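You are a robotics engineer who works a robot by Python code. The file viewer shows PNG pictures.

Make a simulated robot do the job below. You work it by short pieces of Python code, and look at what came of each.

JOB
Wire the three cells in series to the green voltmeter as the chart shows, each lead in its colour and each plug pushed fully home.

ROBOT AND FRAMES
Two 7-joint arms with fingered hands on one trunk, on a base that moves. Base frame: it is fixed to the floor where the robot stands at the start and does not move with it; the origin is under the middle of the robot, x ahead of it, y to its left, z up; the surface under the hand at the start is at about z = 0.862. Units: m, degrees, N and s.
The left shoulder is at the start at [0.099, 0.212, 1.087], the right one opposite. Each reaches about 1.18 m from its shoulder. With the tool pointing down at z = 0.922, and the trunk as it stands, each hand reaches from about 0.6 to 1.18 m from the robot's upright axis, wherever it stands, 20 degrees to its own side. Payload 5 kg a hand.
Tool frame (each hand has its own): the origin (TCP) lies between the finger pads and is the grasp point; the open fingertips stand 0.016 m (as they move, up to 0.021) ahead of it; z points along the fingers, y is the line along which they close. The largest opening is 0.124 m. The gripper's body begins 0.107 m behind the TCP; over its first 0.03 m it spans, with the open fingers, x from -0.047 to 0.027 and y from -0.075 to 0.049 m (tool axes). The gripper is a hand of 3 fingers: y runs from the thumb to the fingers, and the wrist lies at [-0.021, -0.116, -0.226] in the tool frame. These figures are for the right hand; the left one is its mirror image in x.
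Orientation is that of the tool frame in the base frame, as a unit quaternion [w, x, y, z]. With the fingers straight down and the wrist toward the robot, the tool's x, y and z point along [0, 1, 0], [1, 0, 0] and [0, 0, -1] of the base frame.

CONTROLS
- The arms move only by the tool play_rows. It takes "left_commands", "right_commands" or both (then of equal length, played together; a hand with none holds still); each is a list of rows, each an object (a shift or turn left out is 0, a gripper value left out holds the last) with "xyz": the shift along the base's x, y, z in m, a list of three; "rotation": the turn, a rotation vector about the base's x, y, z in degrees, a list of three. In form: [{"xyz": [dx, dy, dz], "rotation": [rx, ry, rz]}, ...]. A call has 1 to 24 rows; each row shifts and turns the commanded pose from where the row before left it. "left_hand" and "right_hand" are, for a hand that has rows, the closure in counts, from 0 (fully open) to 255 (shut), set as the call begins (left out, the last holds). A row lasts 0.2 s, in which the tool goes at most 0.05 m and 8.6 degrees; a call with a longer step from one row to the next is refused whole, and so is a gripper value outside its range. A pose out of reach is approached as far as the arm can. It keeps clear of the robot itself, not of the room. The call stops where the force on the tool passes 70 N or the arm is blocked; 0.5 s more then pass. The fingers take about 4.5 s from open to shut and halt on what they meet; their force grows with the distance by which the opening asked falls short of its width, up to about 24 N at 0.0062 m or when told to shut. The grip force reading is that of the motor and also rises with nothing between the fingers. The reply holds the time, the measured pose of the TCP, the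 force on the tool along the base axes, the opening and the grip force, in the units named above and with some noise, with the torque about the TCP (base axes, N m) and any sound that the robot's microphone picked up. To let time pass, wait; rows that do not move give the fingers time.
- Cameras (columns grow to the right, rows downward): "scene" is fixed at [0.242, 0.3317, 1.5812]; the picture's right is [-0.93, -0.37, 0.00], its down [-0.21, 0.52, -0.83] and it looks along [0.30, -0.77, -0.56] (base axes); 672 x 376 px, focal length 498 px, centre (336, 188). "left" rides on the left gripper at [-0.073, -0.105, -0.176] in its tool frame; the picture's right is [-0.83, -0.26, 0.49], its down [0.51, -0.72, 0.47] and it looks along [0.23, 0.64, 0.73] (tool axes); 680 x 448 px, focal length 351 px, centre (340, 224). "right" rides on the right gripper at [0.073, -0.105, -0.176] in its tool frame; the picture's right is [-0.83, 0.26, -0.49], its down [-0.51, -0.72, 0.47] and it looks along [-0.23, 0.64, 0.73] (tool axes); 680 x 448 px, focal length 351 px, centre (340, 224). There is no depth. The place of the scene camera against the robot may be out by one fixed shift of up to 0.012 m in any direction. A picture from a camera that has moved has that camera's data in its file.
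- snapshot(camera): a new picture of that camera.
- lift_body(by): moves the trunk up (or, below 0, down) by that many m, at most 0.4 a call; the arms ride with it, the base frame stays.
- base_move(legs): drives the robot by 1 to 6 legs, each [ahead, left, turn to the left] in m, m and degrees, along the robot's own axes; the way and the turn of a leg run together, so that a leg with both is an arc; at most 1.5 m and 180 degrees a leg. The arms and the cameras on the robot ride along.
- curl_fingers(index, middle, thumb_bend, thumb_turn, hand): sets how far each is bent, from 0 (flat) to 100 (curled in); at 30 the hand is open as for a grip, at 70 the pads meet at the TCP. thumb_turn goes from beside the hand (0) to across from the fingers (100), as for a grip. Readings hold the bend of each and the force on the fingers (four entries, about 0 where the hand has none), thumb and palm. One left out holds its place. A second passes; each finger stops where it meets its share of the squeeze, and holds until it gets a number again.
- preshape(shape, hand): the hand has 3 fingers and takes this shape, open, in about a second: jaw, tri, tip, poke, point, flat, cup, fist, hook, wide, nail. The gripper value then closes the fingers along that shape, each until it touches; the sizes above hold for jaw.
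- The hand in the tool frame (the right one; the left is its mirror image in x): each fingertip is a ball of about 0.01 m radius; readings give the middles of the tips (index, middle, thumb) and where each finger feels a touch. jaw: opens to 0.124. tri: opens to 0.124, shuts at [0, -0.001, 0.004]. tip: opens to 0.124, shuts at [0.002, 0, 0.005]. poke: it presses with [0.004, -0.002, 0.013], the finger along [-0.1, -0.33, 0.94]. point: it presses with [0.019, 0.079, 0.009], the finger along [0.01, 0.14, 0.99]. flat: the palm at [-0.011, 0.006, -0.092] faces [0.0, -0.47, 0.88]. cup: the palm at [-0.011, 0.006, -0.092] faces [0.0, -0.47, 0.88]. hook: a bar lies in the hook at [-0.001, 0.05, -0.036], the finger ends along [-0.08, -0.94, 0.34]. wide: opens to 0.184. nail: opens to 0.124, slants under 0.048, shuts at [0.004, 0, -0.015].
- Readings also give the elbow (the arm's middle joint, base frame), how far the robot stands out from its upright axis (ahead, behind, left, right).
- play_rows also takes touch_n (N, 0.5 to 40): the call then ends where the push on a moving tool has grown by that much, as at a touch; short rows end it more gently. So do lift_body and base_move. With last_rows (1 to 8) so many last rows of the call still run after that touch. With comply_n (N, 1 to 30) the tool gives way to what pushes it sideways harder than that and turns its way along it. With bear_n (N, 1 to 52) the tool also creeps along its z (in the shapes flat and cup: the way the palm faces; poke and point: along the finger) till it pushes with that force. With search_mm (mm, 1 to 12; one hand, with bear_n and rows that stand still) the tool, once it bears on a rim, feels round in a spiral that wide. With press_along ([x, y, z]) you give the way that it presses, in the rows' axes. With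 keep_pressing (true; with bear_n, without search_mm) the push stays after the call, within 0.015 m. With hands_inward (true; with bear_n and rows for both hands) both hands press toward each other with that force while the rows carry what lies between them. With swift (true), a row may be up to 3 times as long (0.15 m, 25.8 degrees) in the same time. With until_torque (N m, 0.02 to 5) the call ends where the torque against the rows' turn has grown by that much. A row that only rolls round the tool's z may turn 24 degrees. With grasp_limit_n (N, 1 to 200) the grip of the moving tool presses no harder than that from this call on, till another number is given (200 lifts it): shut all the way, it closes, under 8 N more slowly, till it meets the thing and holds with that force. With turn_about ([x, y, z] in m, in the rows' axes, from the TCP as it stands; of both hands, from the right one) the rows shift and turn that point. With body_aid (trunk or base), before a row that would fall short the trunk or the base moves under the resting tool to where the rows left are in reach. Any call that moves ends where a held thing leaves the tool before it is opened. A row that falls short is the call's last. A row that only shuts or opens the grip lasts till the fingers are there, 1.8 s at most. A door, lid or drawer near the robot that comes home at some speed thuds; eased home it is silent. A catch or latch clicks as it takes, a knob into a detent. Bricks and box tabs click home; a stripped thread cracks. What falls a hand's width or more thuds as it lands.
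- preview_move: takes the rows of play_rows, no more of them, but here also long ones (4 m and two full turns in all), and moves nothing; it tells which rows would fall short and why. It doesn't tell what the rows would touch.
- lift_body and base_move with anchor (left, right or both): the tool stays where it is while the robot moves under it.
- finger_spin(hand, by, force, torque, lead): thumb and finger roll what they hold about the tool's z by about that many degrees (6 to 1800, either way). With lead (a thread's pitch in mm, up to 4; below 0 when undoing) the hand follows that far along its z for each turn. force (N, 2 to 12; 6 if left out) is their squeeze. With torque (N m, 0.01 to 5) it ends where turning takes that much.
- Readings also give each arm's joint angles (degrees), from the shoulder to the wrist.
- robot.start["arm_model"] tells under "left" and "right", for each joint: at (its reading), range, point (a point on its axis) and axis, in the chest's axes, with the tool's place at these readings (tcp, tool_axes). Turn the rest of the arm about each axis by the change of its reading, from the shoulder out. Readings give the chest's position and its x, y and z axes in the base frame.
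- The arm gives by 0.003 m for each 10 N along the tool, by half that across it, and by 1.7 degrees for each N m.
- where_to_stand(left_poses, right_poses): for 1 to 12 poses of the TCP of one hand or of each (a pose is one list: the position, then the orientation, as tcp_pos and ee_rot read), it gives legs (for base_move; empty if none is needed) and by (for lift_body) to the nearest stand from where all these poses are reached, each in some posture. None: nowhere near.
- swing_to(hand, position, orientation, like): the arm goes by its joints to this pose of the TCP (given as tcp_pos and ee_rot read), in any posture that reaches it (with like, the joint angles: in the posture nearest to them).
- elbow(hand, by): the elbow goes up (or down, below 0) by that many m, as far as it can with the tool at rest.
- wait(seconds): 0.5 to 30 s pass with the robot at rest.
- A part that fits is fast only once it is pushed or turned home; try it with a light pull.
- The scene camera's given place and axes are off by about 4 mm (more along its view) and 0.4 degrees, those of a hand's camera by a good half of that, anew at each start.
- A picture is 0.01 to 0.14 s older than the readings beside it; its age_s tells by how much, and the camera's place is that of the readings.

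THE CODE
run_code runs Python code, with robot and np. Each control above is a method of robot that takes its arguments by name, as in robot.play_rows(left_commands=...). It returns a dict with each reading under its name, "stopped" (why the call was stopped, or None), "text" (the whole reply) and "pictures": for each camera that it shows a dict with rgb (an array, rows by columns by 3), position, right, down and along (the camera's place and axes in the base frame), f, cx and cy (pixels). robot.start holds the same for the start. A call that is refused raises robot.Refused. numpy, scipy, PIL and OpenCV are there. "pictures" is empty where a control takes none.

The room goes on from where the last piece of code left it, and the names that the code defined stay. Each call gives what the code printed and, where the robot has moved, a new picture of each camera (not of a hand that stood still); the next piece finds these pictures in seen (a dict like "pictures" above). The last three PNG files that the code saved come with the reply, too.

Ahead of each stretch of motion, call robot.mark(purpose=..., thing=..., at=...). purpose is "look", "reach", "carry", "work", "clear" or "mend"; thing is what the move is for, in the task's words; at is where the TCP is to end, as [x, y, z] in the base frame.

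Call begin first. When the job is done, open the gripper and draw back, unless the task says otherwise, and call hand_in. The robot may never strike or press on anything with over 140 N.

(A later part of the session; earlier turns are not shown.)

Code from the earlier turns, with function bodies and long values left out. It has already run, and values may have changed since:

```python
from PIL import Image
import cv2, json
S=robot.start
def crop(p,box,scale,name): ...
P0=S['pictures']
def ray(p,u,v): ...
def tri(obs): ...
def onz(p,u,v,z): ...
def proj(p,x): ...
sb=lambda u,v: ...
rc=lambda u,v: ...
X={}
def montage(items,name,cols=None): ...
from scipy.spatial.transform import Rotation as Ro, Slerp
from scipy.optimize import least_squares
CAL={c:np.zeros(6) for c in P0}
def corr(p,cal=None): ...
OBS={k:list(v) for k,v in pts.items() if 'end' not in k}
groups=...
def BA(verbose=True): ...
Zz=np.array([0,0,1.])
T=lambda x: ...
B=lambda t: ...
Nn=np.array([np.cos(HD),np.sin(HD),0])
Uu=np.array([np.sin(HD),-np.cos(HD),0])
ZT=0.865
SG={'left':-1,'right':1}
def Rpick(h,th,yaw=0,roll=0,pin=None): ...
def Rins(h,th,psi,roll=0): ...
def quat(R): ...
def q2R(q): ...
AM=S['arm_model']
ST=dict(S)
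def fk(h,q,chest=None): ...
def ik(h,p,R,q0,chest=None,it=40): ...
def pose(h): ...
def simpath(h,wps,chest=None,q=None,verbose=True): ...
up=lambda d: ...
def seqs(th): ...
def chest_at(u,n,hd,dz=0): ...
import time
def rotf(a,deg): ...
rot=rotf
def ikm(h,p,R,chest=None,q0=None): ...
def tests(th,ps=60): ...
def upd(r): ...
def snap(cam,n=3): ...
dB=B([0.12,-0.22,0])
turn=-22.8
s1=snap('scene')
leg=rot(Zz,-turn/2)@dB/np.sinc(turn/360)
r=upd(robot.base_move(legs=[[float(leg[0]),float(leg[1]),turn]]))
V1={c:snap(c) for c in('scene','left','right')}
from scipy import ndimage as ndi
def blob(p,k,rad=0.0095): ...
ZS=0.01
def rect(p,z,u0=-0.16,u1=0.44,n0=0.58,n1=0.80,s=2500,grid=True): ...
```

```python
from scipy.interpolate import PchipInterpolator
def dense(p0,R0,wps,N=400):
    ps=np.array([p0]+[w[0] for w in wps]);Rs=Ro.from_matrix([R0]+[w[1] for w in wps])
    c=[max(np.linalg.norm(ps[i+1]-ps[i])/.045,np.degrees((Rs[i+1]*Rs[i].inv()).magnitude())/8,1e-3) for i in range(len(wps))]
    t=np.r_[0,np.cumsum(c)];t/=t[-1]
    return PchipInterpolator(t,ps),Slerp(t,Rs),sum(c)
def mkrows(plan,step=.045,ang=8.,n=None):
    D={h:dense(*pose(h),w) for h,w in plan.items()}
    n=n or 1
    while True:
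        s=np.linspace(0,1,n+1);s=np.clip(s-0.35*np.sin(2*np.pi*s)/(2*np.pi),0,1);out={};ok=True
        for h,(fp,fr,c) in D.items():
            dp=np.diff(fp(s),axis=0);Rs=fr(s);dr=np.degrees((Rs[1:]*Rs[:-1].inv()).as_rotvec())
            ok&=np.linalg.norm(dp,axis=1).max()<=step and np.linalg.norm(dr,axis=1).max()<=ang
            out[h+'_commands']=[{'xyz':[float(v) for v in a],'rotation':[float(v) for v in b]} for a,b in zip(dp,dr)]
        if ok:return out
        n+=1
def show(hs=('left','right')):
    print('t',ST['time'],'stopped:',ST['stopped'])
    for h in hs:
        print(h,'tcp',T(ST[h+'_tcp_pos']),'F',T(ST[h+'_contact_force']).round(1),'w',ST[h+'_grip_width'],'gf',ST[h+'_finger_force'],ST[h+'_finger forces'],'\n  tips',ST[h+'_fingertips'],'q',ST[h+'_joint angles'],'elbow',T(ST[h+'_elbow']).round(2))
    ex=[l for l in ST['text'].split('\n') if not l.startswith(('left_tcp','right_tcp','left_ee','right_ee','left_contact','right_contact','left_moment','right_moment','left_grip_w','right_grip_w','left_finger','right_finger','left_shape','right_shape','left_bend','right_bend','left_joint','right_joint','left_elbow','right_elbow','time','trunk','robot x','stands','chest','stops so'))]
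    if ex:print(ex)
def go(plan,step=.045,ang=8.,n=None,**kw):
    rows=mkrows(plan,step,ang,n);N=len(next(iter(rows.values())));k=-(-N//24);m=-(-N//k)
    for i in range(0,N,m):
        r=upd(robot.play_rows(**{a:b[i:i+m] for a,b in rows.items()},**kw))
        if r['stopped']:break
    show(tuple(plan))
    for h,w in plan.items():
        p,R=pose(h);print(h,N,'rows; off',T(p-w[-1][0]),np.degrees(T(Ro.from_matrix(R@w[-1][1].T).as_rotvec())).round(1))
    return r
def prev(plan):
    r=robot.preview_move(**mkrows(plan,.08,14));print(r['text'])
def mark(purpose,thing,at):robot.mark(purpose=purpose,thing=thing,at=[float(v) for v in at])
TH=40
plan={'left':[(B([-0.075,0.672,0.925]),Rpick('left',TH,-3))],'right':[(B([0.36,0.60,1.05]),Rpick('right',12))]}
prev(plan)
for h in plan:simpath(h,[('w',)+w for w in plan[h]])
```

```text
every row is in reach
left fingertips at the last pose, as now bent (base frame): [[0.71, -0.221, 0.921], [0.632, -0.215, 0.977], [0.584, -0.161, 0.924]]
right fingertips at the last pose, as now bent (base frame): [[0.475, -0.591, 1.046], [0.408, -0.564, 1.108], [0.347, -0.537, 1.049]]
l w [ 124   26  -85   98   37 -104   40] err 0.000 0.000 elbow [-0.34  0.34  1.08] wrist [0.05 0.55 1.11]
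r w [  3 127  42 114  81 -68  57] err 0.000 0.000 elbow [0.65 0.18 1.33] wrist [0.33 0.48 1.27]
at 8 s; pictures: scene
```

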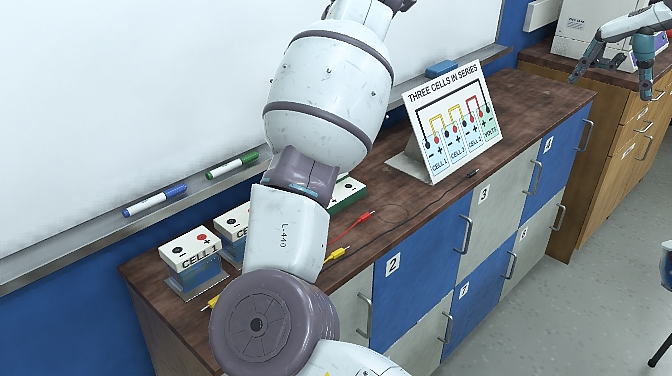

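```python
def prevw(h,wps):
    p,R=pose(h);rows=[]
    for q,Q in wps:
        rows.append({'xyz':[float(v) for v in q-p],'rotation':[float(v) for v in np.degrees(Ro.from_matrix(Q@R.T).as_rotvec())]});p,R=q,Q
    print(robot.preview_move(**{h+'_commands':rows})['text'])
for h in('left','right'):
    prevw(h,plan[h]+[(p+up(.01),R) for hh,nm,p,R in tests(TH) if hh==h][:6])
qR,m,e=ikm('right',*plan['right'][0],q0=[100,55,-50,110,50,-95,40]);print(qR,m,e)
q0=np.array(ST['right_joint angles'])
for s in np.linspace(0,1,6):
    x,R,ps,ax=fk('right',q0+(qR-q0)*s);print(T(x),T(R[:,2]),T(ps[3]))
simpath('right',[(nm,p,R) for hh,nm,p,R in tests(TH) if hh=='right'],q=qR)
```

```text
every row is in reach
left fingertips at the last pose, as now bent (base frame): [[0.812, -0.233, 0.99], [0.721, -0.232, 1.018], [0.7, -0.315, 0.99]]
right hand would fall short: row 2, 3, 6, 7 (row 2: joint 2 at its end (1 is at the shoulder); short by 0.019 m and 2.0 degrees; another posture of the arm reaches the last pose; with body_aid the robot looks for a place from which the rows are in reach)
right fingertips at the last pose, as now bent (base frame): [[0.742, -0.4, 0.989], [0.678, -0.335, 1.018], [0.722, -0.262, 0.99]]
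[140.3128  61.8504 -83.3037 113.6651  67.1108 -92.3673  49.7299] 22.63265855379366 0.0025719084503828806
[0.6676 0.3649 1.1961] [-0.0006  0.0005 -1.    ] [0.7769 0.0173 1.0534]
[0.6306 0.4264 1.1362] [-0.0803 -0.0448 -0.9957] [0.7671 0.0545 1.0228]
[0.5612 0.4899 1.093 ] [-0.1048 -0.0764 -0.9915] [0.7504 0.1086 1.013 ]
[0.4754 0.5423 1.0686] [-0.0602 -0.0846 -0.9946] [0.7285 0.1671 1.0321]
[0.3989 0.5776 1.0561] [ 0.0499 -0.0582 -0.997 ] [0.7046 0.215  1.0812]
[0.36 0.6  1.05] [ 0.2079  0.     -0.9781] [0.6824 0.2385 1.1543]
r y2b [ 133   30 -101  103   47 -105   61] err 0.000 0.000 elbow [0.47 0.4  1.13] wrist [0.05 0.53 1.06]
r c3- [118  37 -77  99  27 -87 141] err 0.000 0.000 elbow [0.53 0.37 1.04] wrist [0.14 0.58 1.11]
r rb [ 133   43 -103  102   43  -96   51] err 0.000 0.000 elbow [0.57 0.35 1.12] wrist [0.19 0.58 1.06]
r m+ [112  53 -78 105  26 -76 140] err 0.000 0.000 elbow [0.63 0.3  1.02] wrist [0.28 0.57 1.04]
r y1b [ 132   27 -102   89   46  -98   53] err 0.000 0.000 elbow [0.44 0.41 1.13] wrist [0.06 0.61 1.06]
r c2- [119  24 -77  92  25 -92 143] err 0.000 0.000 elbow [0.42 0.42 1.04] wrist [0.02 0.58 1.11]
r kb [127  80 -95 109  37 -76  29] err 0.000 0.000 elbow [0.75 0.12 1.09] wrist [0.53 0.5  1.06]
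r m- [113  59 -78 104  28 -69 137] err 0.000 0.000 elbow [0.67 0.26 1.03] wrist [0.35 0.57 1.04]
at 8 s; pictures: scene
```

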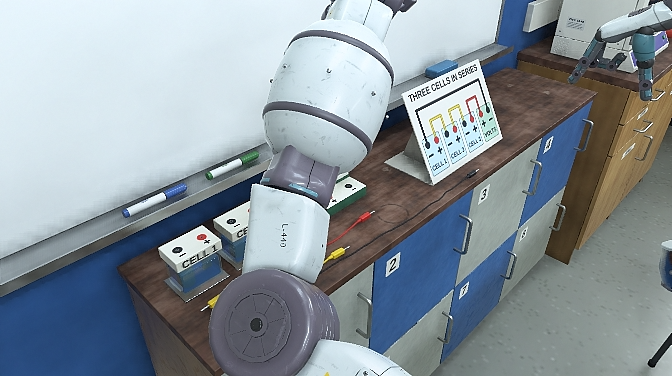

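```python
mark('reach','left plug of the front yellow lead',B([-0.080,0.674,0.878]))
go({'left':plan['left']},n=16,left_hand=203)
mark('reach','right plug of the front yellow lead',plan['right'][0][0])
p,R=plan['right'][0]
upd(robot.swing_to(hand='right',position=[float(v) for v in p],orientation=[float(v) for v in quat(R)],like=[float(v) for v in qR]));show()
V2={c:snap(c) for c in('scene','left','right')}
```

```text
t 11.8 stopped: None
left tcp [-0.0732  0.6722  0.9246] F [-0.1  0.3  0.1] w 0.0268 gf 0.1 [0.0, 0.0, 0.0, 0.0, 0.0, 0.0] 
  tips [[-0.0019, 0.0216, 0.0054], [0.0126, -0.0044, -0.0558], [-0.0005, -0.0222, 0.0036]] q [129.7, 26.2, -91.7, 97.6, 41.9, -100.3, 44.3] elbow [-0.34  0.34  1.11]
["left joints allow a turn about the tool's z of: [160.0, -100.0]"]
left 16 rows; off [ 0.0018  0.0002 -0.0004] [-0.2  0.1 -0. ]
t 18.7 stopped: None
left tcp [-0.0735  0.672   0.9251] F [ 0.4 -0.1 -0.2] w 0.0268 gf 0.2 [0.0, 0.0, 0.1, 0.0, 0.0, 0.0] 
  tips [[-0.0019, 0.0216, 0.0054], [0.0126, -0.0044, -0.0558], [-0.0005, -0.0222, 0.0036]] q [129.8, 26.3, -91.8, 97.7, 41.8, -100.2, 44.4] elbow [-0.34  0.34  1.11]
right tcp [0.3602 0.6008 1.0498] F [-0.2  0.1  0.2] w 0.1187 gf 0.1 [0.1, 0.0, 0.0, 0.0, 0.0, 0.1] 
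  tips [[0.0009, 0.0674, 0.0049], [-0.0134, -0.0044, -0.0571], [0.0, -0.0723, 0.0023]] q [143.7, 62.0, -87.6, 113.6, 67.9, -90.6, 50.3] elbow [0.68 0.23 1.17]
at 19 s; pictures: scene, right, left
```

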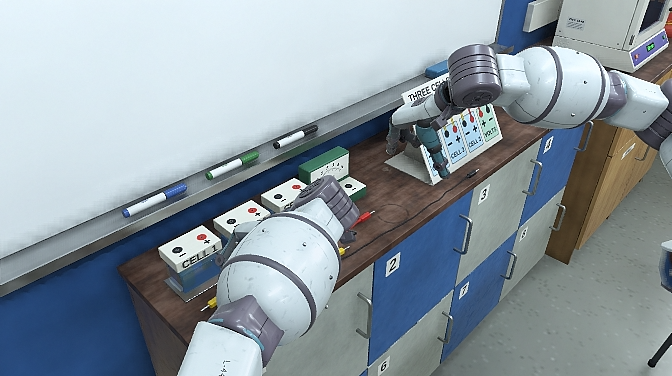

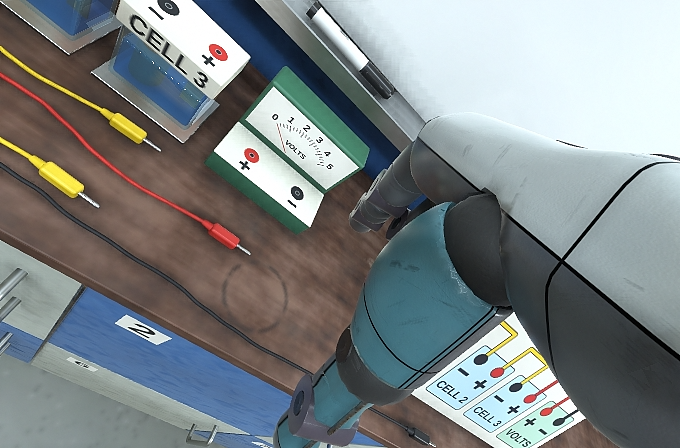

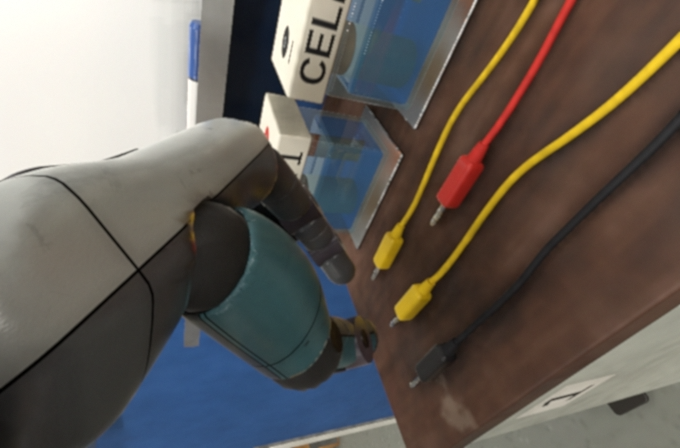

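```python
def zoomat(p,x,half=20,s=10,extra=()):
    q=corr(p);c=proj(q,x);x0,y0=int(c[0])-half,int(c[1])-half
    im=np.array(Image.fromarray(p['rgb']).crop((x0,y0,x0+2*half,y0+2*half)).resize((2*half*s,2*half*s),Image.BICUBIC))
    for y in (x,)+tuple(extra):
        c=proj(q,y);cv2.circle(im,(int((c[0]-x0)*s),int((c[1]-y0)*s)),3,(0,255,0),1)
    cv2.putText(im,'%d,%d'%(x0,y0),(2,14),0,.5,(0,255,255));return im
def grid(ims,name,cols):
    h=max(i.shape[0] for i in ims);w=max(i.shape[1] for i in ims);M=np.zeros((h*-(-len(ims)//cols),w*cols,3),np.uint8)
    for i,im in enumerate(ims):M[i//cols*h:i//cols*h+im.shape[0],i%cols*w:i%cols*w+im.shape[1]]=im
    Image.fromarray(M).save(name)
sc=corr(P0['scene'])
for k,(u,v) in {'y2a tip':(213,324),'ka tip':(224,339.7),'kb tip':(479,169.5)}.items():X[k]=onz(sc,u,v,.8717);OBS[k]=[(P0['scene'],u,v)]
grid([zoomat(V2['left'],X[k],15) for k in('y1a tip','y2a tip','ka tip','ra tip','c1 foot','c1 foot2')]+[zoomat(V2['right'],X[k],15) for k in('y1b tip','y2b tip','rb tip','kb tip','c3 foot','c3 foot2')]+[zoomat(V1['left'],X[k],15) for k in('y1b tip','y2b tip','rb tip')]+[zoomat(V1['right'],X[k],15) for k in('y1b tip','y2b tip','rb tip','kb tip')],'a.png',5)
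```

```text
at 19 s; pictures: a.png
```

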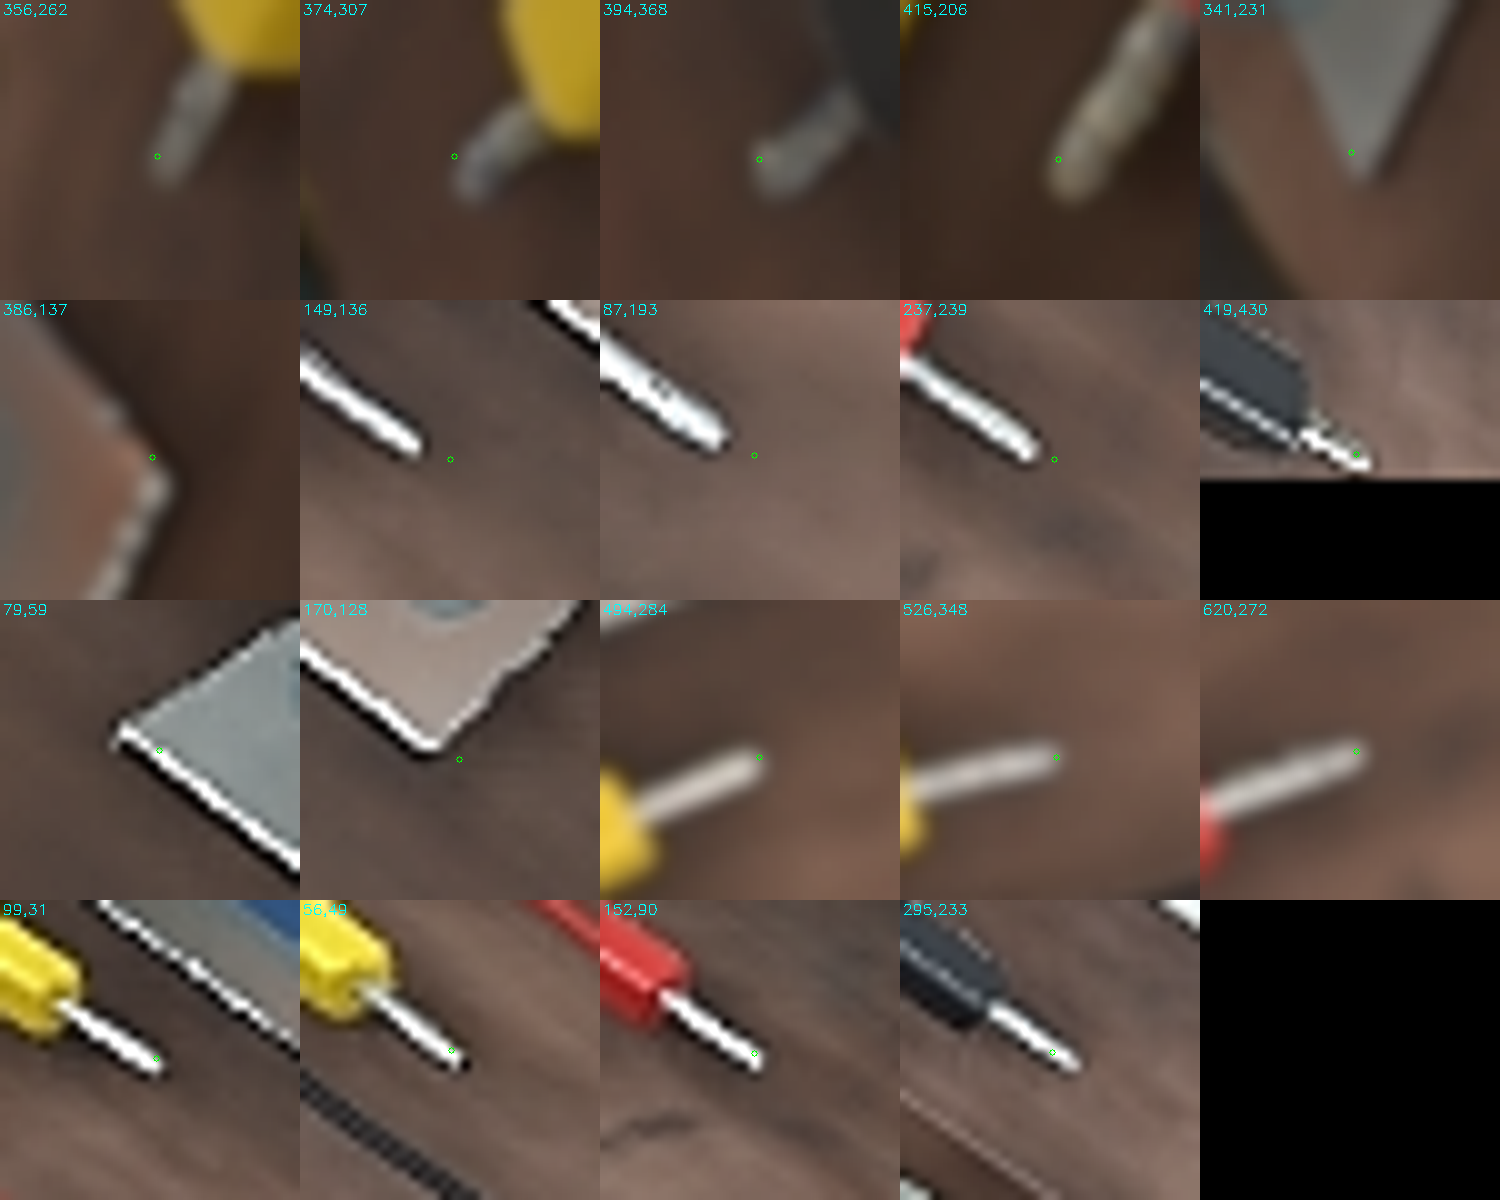

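```python
add={ (2,'left'):{'y1a tip':(372.5,280),'y2a tip':(390.6,326.3),'ka tip':(410.6,386.3),'ra tip':(431.8,225.8),'c1 foot':(357,249.4),'c1 foot2':(402.6,155.2)},
(2,'right'):{'y1b tip':(161,151),'y2b tip':(99.3,207),'rb tip':(250.5,254.6),'kb tip':(436,446.5),'c3 foot':(90.3,72.3),'c3 foot2':(183.2,143.2)},
(1,'left'):{'y1b tip':(510,300.1),'y2b tip':(541.7,363.8),'rb tip':(636.5,287.3)},
(1,'right'):{'y1b tip':(115.1,47.8),'y2b tip':(72,65.3),'rb tip':(168,106.3),'kb tip':(312.8,249.7)}}
for (i,c),d in add.items():
    for k,uv in d.items():OBS[k].append(({1:V1,2:V2}[i][c],*uv))
for k in('c3+','m+','m-'):OBS[k].append((V2['right'],*blob(V2['right'],k)))
groups['tips']=[k for k in OBS if 'tip' in k]
BA()
def resid():
    for k in OBS:
        if 'lid' not in k and 'meter' not in k:print(k,T(X[k]),[tuple((proj(corr(p),X[k])-[u,v]).round(1).tolist()) for p,u,v in OBS[k]])
resid()
def tipw(h,i,st=None):
    st=st or ST;return np.array(st[h+'_tcp_pos'])+q2R(st[h+'_ee_rot'])@np.array(st[h+'_fingertips'][i])
PW=0.0125;PL=0.032;PIN=0.018
def overlay(p,c,R,half=45,s=8,balls=()):
    # plug frame: x along the pin, origin at the body's middle
    q=corr(p);cc=proj(q,c);x0,y0=int(cc[0])-half,int(cc[1])-half
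    im=np.array(Image.fromarray(p['rgb']).crop((x0,y0,x0+2*half,y0+2*half)).resize((2*half*s,2*half*s),Image.BICUBIC))
    f=lambda v:tuple(((proj(q,c+R@np.array(v))-[x0,y0])*s).astype(int).tolist())
    cs=[(a*PL/2,b*PW/2,d*PW/2) for a in(-1,1) for b in(-1,1) for d in(-1,1)]
    for i in range(8):
        for j in range(i):
            if bin(i^j).count('1')==1:cv2.line(im,f(cs[i]),f(cs[j]),(0,200,255),1)
    cv2.line(im,f((-PL/2-.012,0,0)),f((PL/2+PIN,0,0)),(0,255,0),1)
    for b,r in balls:
        cv2.circle(im,tuple(((proj(q,b)-[x0,y0])*s).astype(int).tolist()),int(s*r*q['f']/((b-q['position'])@q['along'])),(255,0,255),1)
    cv2.putText(im,'%d,%d x%d'%(x0,y0,s),(2,14),0,.5,(0,255,255));return im
def lying(side,yaw):
    a=rot(Zz,yaw)@Uu*SG[side];return np.c_[a,np.cross(Zz,a),Zz]
Rp=lying('left',-3);c=X['y2a tip']-Rp[:,0]*(PL/2+PIN)
Rq=lying('right',-3.5);cq=X['y2b tip']-Rq[:,0]*(PL/2+PIN)
grid([overlay(V2['left'],c,Rp,100,4,[(tipw('left',0),.01),(tipw('left',2),.01)]),overlay(V2['left'],c,Rp,40,10),overlay(V2['right'],cq,Rq,50,8),overlay(P0['scene'],c,Rp,25,16)],'a.png',2)
```

```text
cost 19.76109157833593 250
scene [ 0.0033 -0.0061 -0.0117] [ 0.0941 -0.2337 -0.4978]
right [0.0059 0.0003 0.0053] [ 0.212  -0.2154 -0.2039]
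left [-0.0051 -0.0007  0.003 ] [ 0.1747 -0.1175  0.1074]
c1- [-0.1024  0.8053  0.9608] [(0.2, 0.0), (0.1, 0.2), (-0.2, 0.1)]
c1+ [-0.0485  0.8055  0.9608] [(0.2, 0.0), (0.1, 0.1), (-0.1, 0.1)]
c2- [0.0222 0.8063 0.9608] [(0.1, -0.1), (0.1, 0.0), (-0.1, 0.1)]
c2+ [0.0762 0.8066 0.9608] [(-0.0, -0.2), (-0.0, -0.0), (-0.0, 0.1)]
c3- [0.1471 0.8073 0.9608] [(0.0, -0.0), (-0.0, -0.1), (0.0, -0.0)]
c3+ [0.2011 0.8075 0.9607] [(-0.0, -0.2), (-0.3, -0.1), (0.1, -0.0), (0.1, -0.1)]
m+ [0.2895 0.7942 0.8929] [(-0.2, 0.3), (0.2, 0.0), (0.1, 0.1), (-0.1, -0.3), (0.0, 0.1)]
m- [0.3599 0.7948 0.8929] [(-0.1, 0.3), (0.0, -0.1), (0.1, -0.2), (-0.2, -0.1), (0.0, 0.1)]
y1a tip [-0.1192  0.7217  0.8707] [(0.0, 0.7), (0.4, 0.0), (0.1, 0.1)]
y1a body [-0.086   0.7216  0.8725] [(-0.2, 0.3), (0.1, 0.3)]
y1b tip [0.2164 0.7383 0.8707] [(-0.0, -0.0), (-0.2, 0.2), (0.2, -0.2), (0.2, -0.1), (-0.1, -0.2)]
y1b body [0.182  0.7355 0.8725] [(0.1, -0.2), (-0.0, -0.1)]
ra tip [-0.0352  0.6991  0.8707] [(0.2, 0.1), (-0.3, -0.3), (-0.0, -0.2)]
ra body [-0.0018  0.6982  0.8725] [(0.1, 0.0), (0.0, -0.1)]
rb tip [0.3518 0.6992 0.8707] [(-0.1, -0.2), (-0.0, 0.6), (-0.1, -0.3), (0.1, -0.1), (-0.1, -0.3)]
rb body [0.3172 0.699  0.8725] [(-0.2, -0.1), (-0.0, 0.1)]
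y2b tip [0.214  0.6514 0.8707] [(-0.2, 0.1), (0.2, 0.1), (-0.1, 0.1), (0.2, -0.1), (-0.2, -0.5)]
y2b body [0.1803 0.6535 0.8725] [(0.2, -0.4), (-0.1, -0.2)]
c1 foot [-0.1264  0.7638  0.8679] [(-0.3, 0.5), (-0.1, 0.2), (0.1, -0.2)]
c1 foot2 [-0.0239  0.7644  0.8679] [(0.0, -0.1), (0.1, 0.4), (-0.2, 0.1)]
c3 foot [0.1228 0.7648 0.8679] [(-0.1, 0.3), (-0.6, -0.2), (0.5, 0.0)]
c3 foot2 [0.2259 0.7665 0.8679] [(0.4, -0.2), (-0.2, 0.0), (0.1, -0.3)]
y2a tip [-0.1212  0.6793  0.8707] [(-0.0, 0.4), (0.1, -0.1)]
ka tip [-0.1272  0.6364  0.8707] [(-0.2, 0.0), (0.2, -0.0)]
kb tip [0.7009 0.6228 0.8707] [(0.3, -0.5), (0.1, -0.0), (-0.2, -0.2)]
at 19 s; pictures: a.png
```

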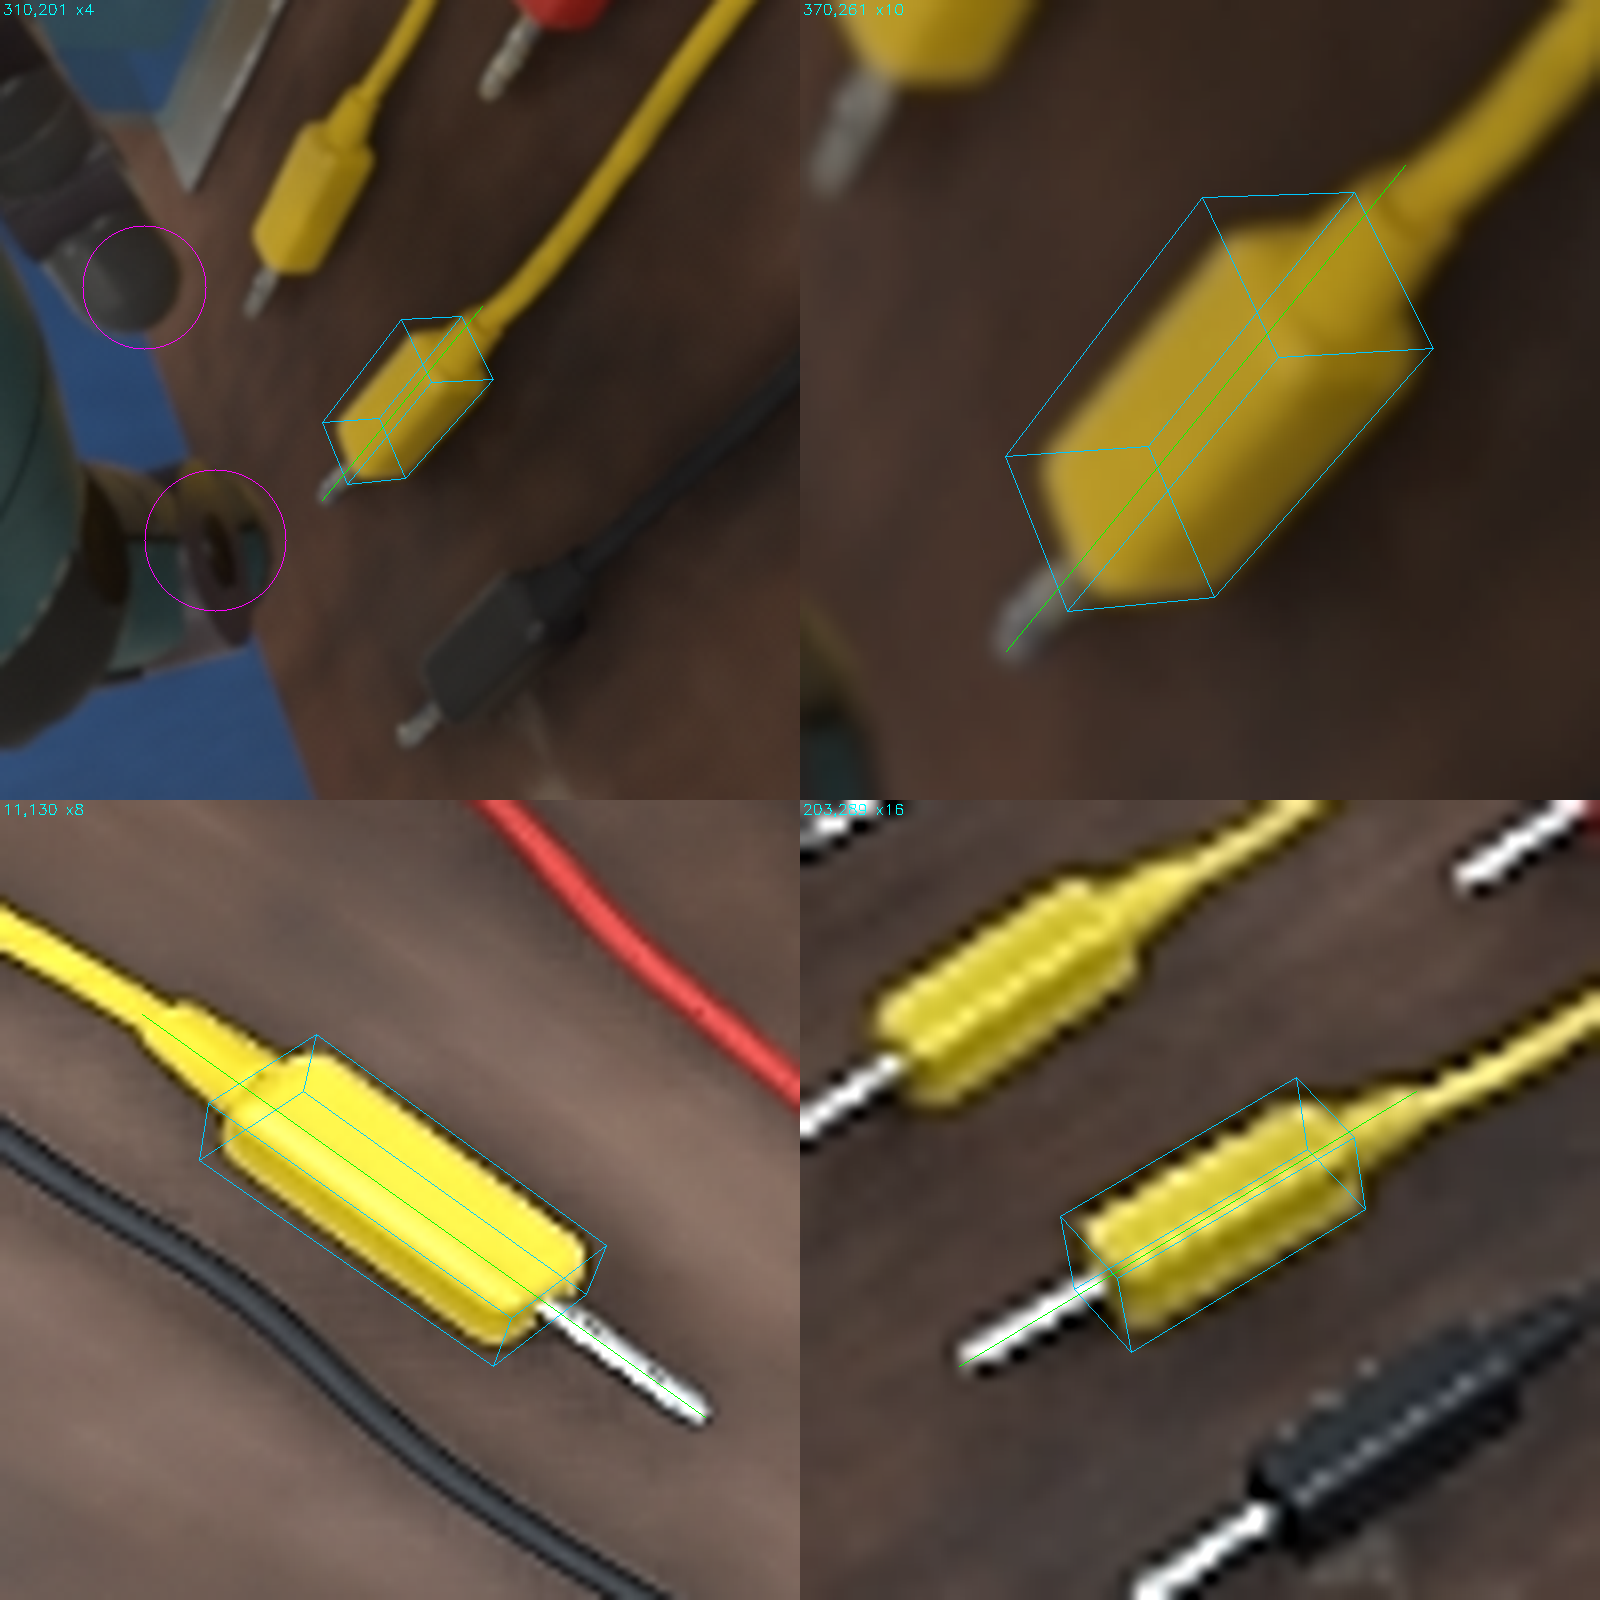

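```python
def ballview(p,h,i,half=28,s=9):
    b=tipw(h,i,p['st']);im=zoomat(p,b,half,s);c0=proj(corr(p),b).astype(int)-half
    for q,col in((corr(p),(255,0,255)),(p,(0,255,0))):
        cv2.circle(im,tuple(((proj(q,b)-c0)*s).astype(int).tolist()),int(s*.01*q['f']/((b-q['position'])@q['along'])),col,1)
    return np.clip(255*(im/255.)**.7,0,255).astype(np.uint8)
for c in P0:P0[c]['st']=dict(S)
grid([ballview(V2['left'],'left',0),ballview(V1['left'],'left',0),ballview(P0['left'],'left',0),ballview(P0['left'],'left',1),ballview(V2['right'],'right',0),ballview(V1['right'],'right',0),ballview(P0['right'],'right',0),ballview(P0['right'],'right',1),ballview(V2['left'],'left',2)],'a.png',3)
```

```text
at 19 s; pictures: a.png
```

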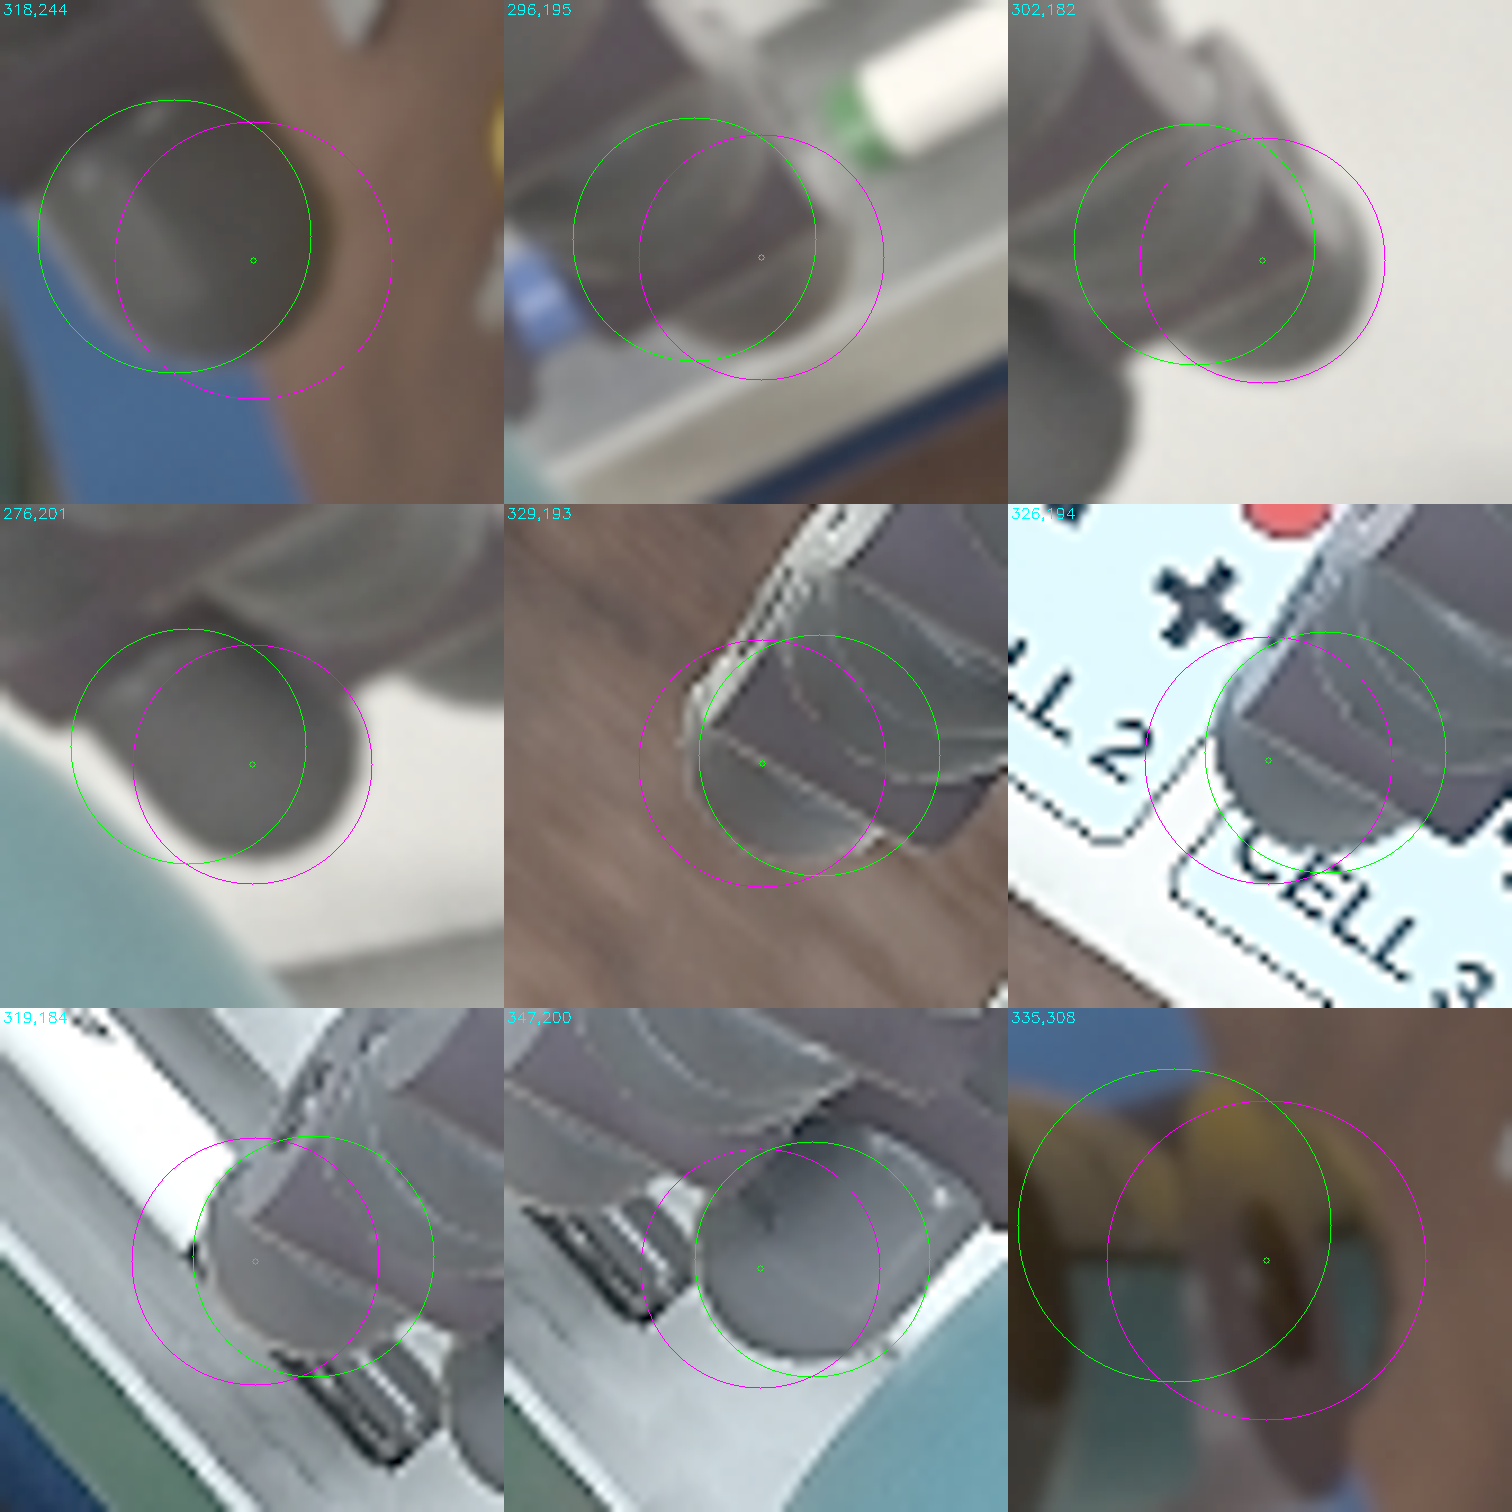

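```python
FT=[(V2['left'],0,341.6,270.7),(V1['left'],0,322.8,222.8),(P0['left'],0,330.6,212),(P0['left'],1,304.3,229.1),(V2['right'],0,360.8,220.9),(V1['right'],0,360.7,220.8),(P0['right'],0,352.9,211.1),(P0['right'],1,380.2,227.7)]
for V in(P0,V1,V2):
  for h in('left','right'):
    p=V[h];R=q2R(p['st'][h+'_ee_rot']);print(h,R.T@(p['position']-p['st'][h+'_tcp_pos']),R.T@p['along'],R.T@p['right'])
P0['left']['pre']=P0['right']['pre']=True
CAL['odo']=np.zeros(6)
def corr(p,cal=None):
    cal=cal or CAL;e=cal[p['cam']]
    R=np.c_[p['right'],p['down'],p['along']];U,_,Vt=np.linalg.svd(R);R=U@Vt
    q=dict(p);o=p['position']+R@e[:3];R2=R@Ro.from_rotvec(e[3:]).as_matrix()
    if p.get('pre'):
        O=Ro.from_rotvec(cal['odo'][3:]).as_matrix();o=O@o+cal['odo'][:3];R2=O@R2
    q['position']=o;q['right'],q['down'],q['along']=R2.T;return q
SIG={'scene':np.r_[[.008]*3,[.007]*3],'left':np.r_[[.002]*3,[.004]*3],'right':np.r_[[.002]*3,[.004]*3],'odo':np.array([.004,.004,.0003,.0003,.0003,.005])}
def BA(verbose=True):
    names=list(OBS);cams=list(CAL);nc=6*len(cams)
    x0=np.r_[np.concatenate([CAL[c] for c in cams]),np.concatenate([X[k] for k in names])]
    def un(x):return {c:x[6*i:6*i+6] for i,c in enumerate(cams)},{k:x[nc+3*i:nc+3+3*i] for i,k in enumerate(names)}
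    tw=[tipw(p['cam'],i,p['st']) for p,i,u,v in FT]
    def f(x):
        cal,Y=un(x);r=[];cache={}
        def C(p):
            if id(p) not in cache:cache[id(p)]=corr(p,cal)
            return cache[id(p)]
        for c in cams:r+=list(cal[c]/SIG[c])
        for k in names:
            s=0.35 if k in groups['sock']+groups['ms'] else 0.7
            for p,u,v in OBS[k]:r+=list((proj(C(p),Y[k])-[u,v])/s)
        for g,ks in groups.items():
            z=np.array([Y[k][2] for k in ks]);r+=list((z-z.mean())/0.0002)
        r.append((np.mean([Y[k][2] for k in groups['tips']])-ZT-0.006)/ZS)
        for (p,i,u,v),w in zip(FT,tw):r+=list((proj(C(p),w)-[u,v])/1.2)
        return np.array(r)
    s=least_squares(f,x0,x_scale=0.001,loss='soft_l1');cal,Y=un(s.x);CAL.update(cal);X.update(Y)
    print('cost',s.cost,len(s.fun),s.fun[-2*len(FT):]*1.2)
    for c in cams:print(c,CAL[c][:3],np.degrees(CAL[c][3:]))
BA();resid()
```

```text
left [-0.074  -0.1053 -0.1758] [0.2314 0.6382 0.7343] [-0.8312 -0.2625  0.4901]
right [ 0.0738 -0.1052 -0.1764] [-0.2331  0.6416  0.7307] [-0.829   0.2615 -0.4942]
left [-0.0745 -0.1039 -0.1758] [0.233  0.641  0.7313] [-0.8305 -0.26    0.4926]
right [ 0.0733 -0.1047 -0.1764] [-0.2317  0.6417  0.731 ] [-0.8307  0.2606 -0.4921]
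left [-0.0714 -0.1039 -0.1758] [0.2307 0.6408 0.7322] [-0.8317 -0.2607  0.4902]
right [ 0.0747 -0.105  -0.1751] [-0.2322  0.6405  0.732 ] [-0.83    0.2619 -0.4925]
cost 28.587910729871567 272 [ 3.0092 -0.0085  0.558  -1.0809 -1.2997 -1.8523 -1.1182  0.1835  0.2082 -0.8106 -2.4446 -0.0488 -1.0409  0.2842 -0.4344  0.3978]
scene [ 0.0027 -0.0052 -0.013 ] [ 0.031  -0.1622 -0.4677]
right [0.0033 0.0016 0.0044] [ 0.2099 -0.1739 -0.2028]
left [-0.0033 -0.      0.0023] [-0.0026 -0.3033  0.2803]
odo [ 0.0016  0.0021 -0.0003] [ 0.0018  0.0088 -0.1212]
c1- [-0.1034  0.8039  0.9597] [(0.2, 0.0), (0.2, 0.1), (-0.2, 0.1)]
c1+ [-0.0495  0.804   0.9597] [(0.2, 0.0), (0.2, 0.1), (-0.1, 0.1)]
c2- [0.0211 0.8045 0.9596] [(0.1, 0.0), (0.1, -0.0), (-0.0, 0.1)]
c2+ [0.0751 0.8047 0.9596] [(0.0, -0.2), (0.0, -0.0), (-0.0, 0.1)]
c3- [0.1461 0.8052 0.9596] [(0.1, 0.0), (0.0, -0.0), (-0.0, 0.0)]
c3+ [0.2    0.8053 0.9596] [(0.0, -0.1), (-0.2, 0.0), (-0.0, 0.1), (0.3, -0.1)]
m+ [0.2883 0.7918 0.8918] [(-0.2, 0.3), (0.3, 0.1), (0.0, -0.0), (-0.3, -0.3), (0.0, 0.1)]
m- [0.3585 0.7924 0.8918] [(-0.1, 0.3), (0.1, -0.1), (0.1, -0.2), (-0.5, -0.1), (-0.0, 0.2)]
y1a tip [-0.1203  0.7204  0.8697] [(-0.0, 0.6), (0.4, -0.1), (0.3, 0.1)]
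y1a body [-0.087   0.7201  0.8715] [(-0.2, 0.2), (0.0, 0.3)]
y1b tip [0.2153 0.736  0.8697] [(0.0, -0.0), (-0.1, 0.3), (0.2, -0.3), (0.2, -0.1), (-0.3, -0.3)]
y1b body [0.1807 0.7334 0.8715] [(0.1, -0.1), (-0.0, -0.0)]
ra tip [-0.0359  0.6976  0.8697] [(0.3, -0.0), (-0.1, -0.1), (-0.1, -0.1)]
ra body [-0.0029  0.6965  0.8715] [(0.1, 0.0), (0.0, -0.1)]
rb tip [0.3504 0.6968 0.8697] [(-0.2, -0.2), (0.2, 0.7), (-0.2, -0.2), (0.1, -0.1), (-0.4, -0.4)]
rb body [0.3157 0.6966 0.8715] [(-0.3, -0.0), (-0.0, 0.1)]
y2b tip [0.2128 0.6492 0.8697] [(-0.1, 0.1), (0.4, 0.4), (-0.1, 0.1), (0.1, -0.2), (-0.4, -0.6)]
y2b body [0.1788 0.6514 0.8715] [(0.1, -0.3), (-0.1, -0.1)]
c1 foot [-0.1275  0.7625  0.8669] [(-0.3, 0.4), (-0.2, 0.0), (0.3, -0.3)]
c1 foot2 [-0.0246  0.7627  0.8669] [(0.1, -0.3), (0.2, 0.5), (-0.2, 0.3)]
c3 foot [0.1217 0.7626 0.8669] [(-0.0, 0.3), (-0.7, -0.1), (0.5, -0.1)]
c3 foot2 [0.2247 0.7642 0.8669] [(0.4, -0.2), (-0.2, 0.1), (0.1, -0.3)]
y2a tip [-0.1225  0.678   0.8697] [(-0.1, 0.3), (0.1, -0.1)]
ka tip [-0.1285  0.6349  0.8697] [(-0.3, 0.0), (0.2, -0.0)]
kb tip [0.6995 0.6206 0.8697] [(0.1, -0.6), (0.2, 0.1), (-0.3, -0.2)]
at 19 s; pictures: none, as the robot has not moved
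```

```python
def orth(R):U,_,Vt=np.linalg.svd(R);return U@Vt
MO={}
for h in SG:
    s=SG[h];al=np.array([-s*.232,.641,.7316]);ri=np.array([-.8305,s*.261,-s*.492])
    MO[h]=(np.array([s*.0732,-.1048,-.176]),orth(np.c_[ri,np.cross(al,ri),al]))
def cpose(p):
    o,M=MO[p['cam']];R=orth(np.c_[p['right'],p['down'],p['along']])@M.T;return p['position']-R@o,R
def pose(h):return cpose(snap(h,1))
def snaps(n=3):
    V={c:snap(c,n) for c in('scene','left','right')};fix(V);return V
def fix(V):
    st=dict(V['left']['st'])
    for h in SG:
        p,R=cpose(V[h]);st[h+'_tcp_pos']=p;st[h+'_ee_rot']=quat(R)
    for c in V:V[c]['st']=st
for V in(P0,V1,V2):fix(V)
FT=[(dict(p,pre=False),i,u,v) for p,i,u,v in FT]
BA();resid()
PW=.012;PL=.031
def plugpts():
    r=.0015;sp=np.array([[np.cos(a)*np.cos(b),np.sin(a)*np.cos(b),np.sin(b)] for a in np.arange(12)*np.pi/6 for b in np.linspace(-np.pi/2,np.pi/2,7)])*r
    body=np.concatenate([sp+[a*(PL/2-r),b*(PW/2-r),d*(PW/2-r)] for a in(-1,1) for b in(-1,1) for d in(-1,1)])
    return body
from scipy.spatial import ConvexHull
def projN(q,W):
    d=W-q['position'];z=d@q['along'];return np.c_[q['cx']+q['f']*(d@q['right'])/z,q['cy']+q['f']*(d@q['down'])/z]
def overlay(p,c,R,half=45,s=8,balls=(),gam=.8):
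    q=corr(p);cc=proj(q,c);o=cc.astype(int)-half
    im=np.array(Image.fromarray(p['rgb']).crop((o[0],o[1],o[0]+2*half,o[1]+2*half)).resize((2*half*s,2*half*s),Image.BICUBIC))
    im=np.clip(255*(im/255.)**gam,0,255).astype(np.uint8)
    ring=lambda x,r:np.array([[x,r*np.cos(a),r*np.sin(a)] for a in np.arange(16)*np.pi/8])
    for P,col in((plugpts(),(0,200,255)),(np.r_[ring(PL/2,.002),ring(PL/2+PIN-.002,.002),ring(PL/2+PIN,.001)],(0,255,0)),(np.r_[ring(-PL/2,.0045),ring(-PL/2-.011,.003)],(0,120,255))):
        uv=(projN(q,c+P@R.T)-o)*s;cv2.polylines(im,[uv[ConvexHull(uv).vertices].round().astype(np.int32)],True,col,1)
    for b,r in balls:cv2.circle(im,tuple(((proj(q,b)-o)*s).astype(int).tolist()),int(s*r*q['f']/((b-q['position'])@q['along'])),(255,0,255),1)
    cv2.putText(im,'%d,%d x%d'%(o[0],o[1],s),(2,14),0,.5,(0,255,255));return im
Rp=lying('left',-4.5);c=X['y2a tip']-Rp[:,0]*(PL/2+PIN-.001)
Rq=lying('right',-3.5);cq=X['y2b tip']-Rq[:,0]*(PL/2+PIN)
grid([overlay(V2['left'],c,Rp,35,10),overlay(V2['right'],cq,Rq,50,7)],'a.png',2)
```

```text
cost 27.059922752503162 272 [ 0.2882  0.6341  0.7215 -2.4538 -0.3745 -1.7294 -0.2232  0.3412 -0.858  -0.0128 -0.758   0.0872 -0.8391 -0.1756  0.0282  0.0156]
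scene [ 0.0027 -0.0045 -0.0117] [ 0.0333 -0.2078 -0.4385]
right [0.0025 0.0007 0.0058] [ 0.1615 -0.2109 -0.1353]
left [-0.0025 -0.0001  0.0039] [-0.0001 -0.3815  0.3271]
odo [ 0.0008  0.0003 -0.0004] [ 0.0029  0.0137 -0.032 ]
c1- [-0.1035  0.8045  0.9589] [(0.3, 0.0), (0.2, 0.1), (-0.3, 0.1)]
c1+ [-0.0497  0.8047  0.9589] [(0.2, 0.0), (0.3, 0.1), (-0.2, 0.1)]
c2- [0.0209 0.8052 0.9588] [(0.1, -0.0), (0.1, -0.1), (-0.0, 0.1)]
c2+ [0.0748 0.8054 0.9588] [(0.0, -0.2), (0.0, -0.0), (-0.0, 0.1)]
c3- [0.1457 0.8059 0.9588] [(0.1, -0.0), (0.0, -0.0), (-0.1, 0.0)]
c3+ [0.1996 0.806  0.9588] [(0.0, -0.1), (-0.2, 0.0), (-0.1, 0.1), (0.3, -0.1)]
m+ [0.2877 0.7926 0.8909] [(-0.2, 0.3), (0.3, 0.1), (0.0, -0.0), (-0.3, -0.2), (0.0, 0.1)]
m- [0.3579 0.7931 0.8909] [(-0.2, 0.4), (0.1, -0.1), (0.2, -0.3), (-0.5, -0.1), (0.0, 0.1)]
y1a tip [-0.1206  0.721   0.869 ] [(-0.1, 0.6), (0.4, -0.1), (0.3, 0.1)]
y1a body [-0.0874  0.7209  0.8707] [(-0.2, 0.3), (0.1, 0.3)]
y1b tip [0.2147 0.7369 0.8689] [(-0.0, -0.1), (-0.1, 0.2), (0.2, -0.2), (0.2, -0.1), (-0.3, -0.2)]
y1b body [0.1803 0.7342 0.8707] [(0.1, -0.2), (-0.0, -0.1)]
ra tip [-0.0364  0.6982  0.8689] [(0.3, 0.0), (-0.2, -0.2), (-0.1, -0.1)]
ra body [-0.0033  0.6972  0.8707] [(0.1, 0.0), (0.0, -0.1)]
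rb tip [0.3497 0.6977 0.8689] [(-0.2, -0.3), (0.0, 0.7), (-0.1, -0.2), (0.1, -0.2), (-0.4, -0.4)]
rb body [0.3151 0.6975 0.8707] [(-0.3, -0.1), (-0.0, 0.1)]
y2b tip [0.2122 0.6501 0.8689] [(-0.2, 0.0), (0.3, 0.2), (-0.1, 0.2), (0.1, -0.2), (-0.3, -0.5)]
y2b body [0.1784 0.6523 0.8707] [(0.1, -0.4), (-0.1, -0.1)]
c1 foot [-0.1279  0.7632  0.8662] [(-0.3, 0.4), (-0.2, -0.0), (0.3, -0.3)]
c1 foot2 [-0.0251  0.7633  0.8662] [(0.1, -0.2), (0.1, 0.4), (-0.2, 0.2)]
c3 foot [0.1213 0.7634 0.8662] [(-0.0, 0.3), (-0.6, -0.1), (0.4, -0.0)]
c3 foot2 [0.2241 0.765  0.8661] [(0.4, -0.2), (-0.2, 0.1), (0.1, -0.3)]
y2a tip [-0.1228  0.6787  0.869 ] [(-0.2, 0.4), (0.2, -0.1)]
ka tip [-0.1289  0.6357  0.869 ] [(-0.3, 0.0), (0.2, -0.0)]
kb tip [0.698  0.6211 0.8689] [(0.2, -0.6), (0.4, 0.1), (-0.4, -0.4)]
at 19 s; pictures: a.png
```

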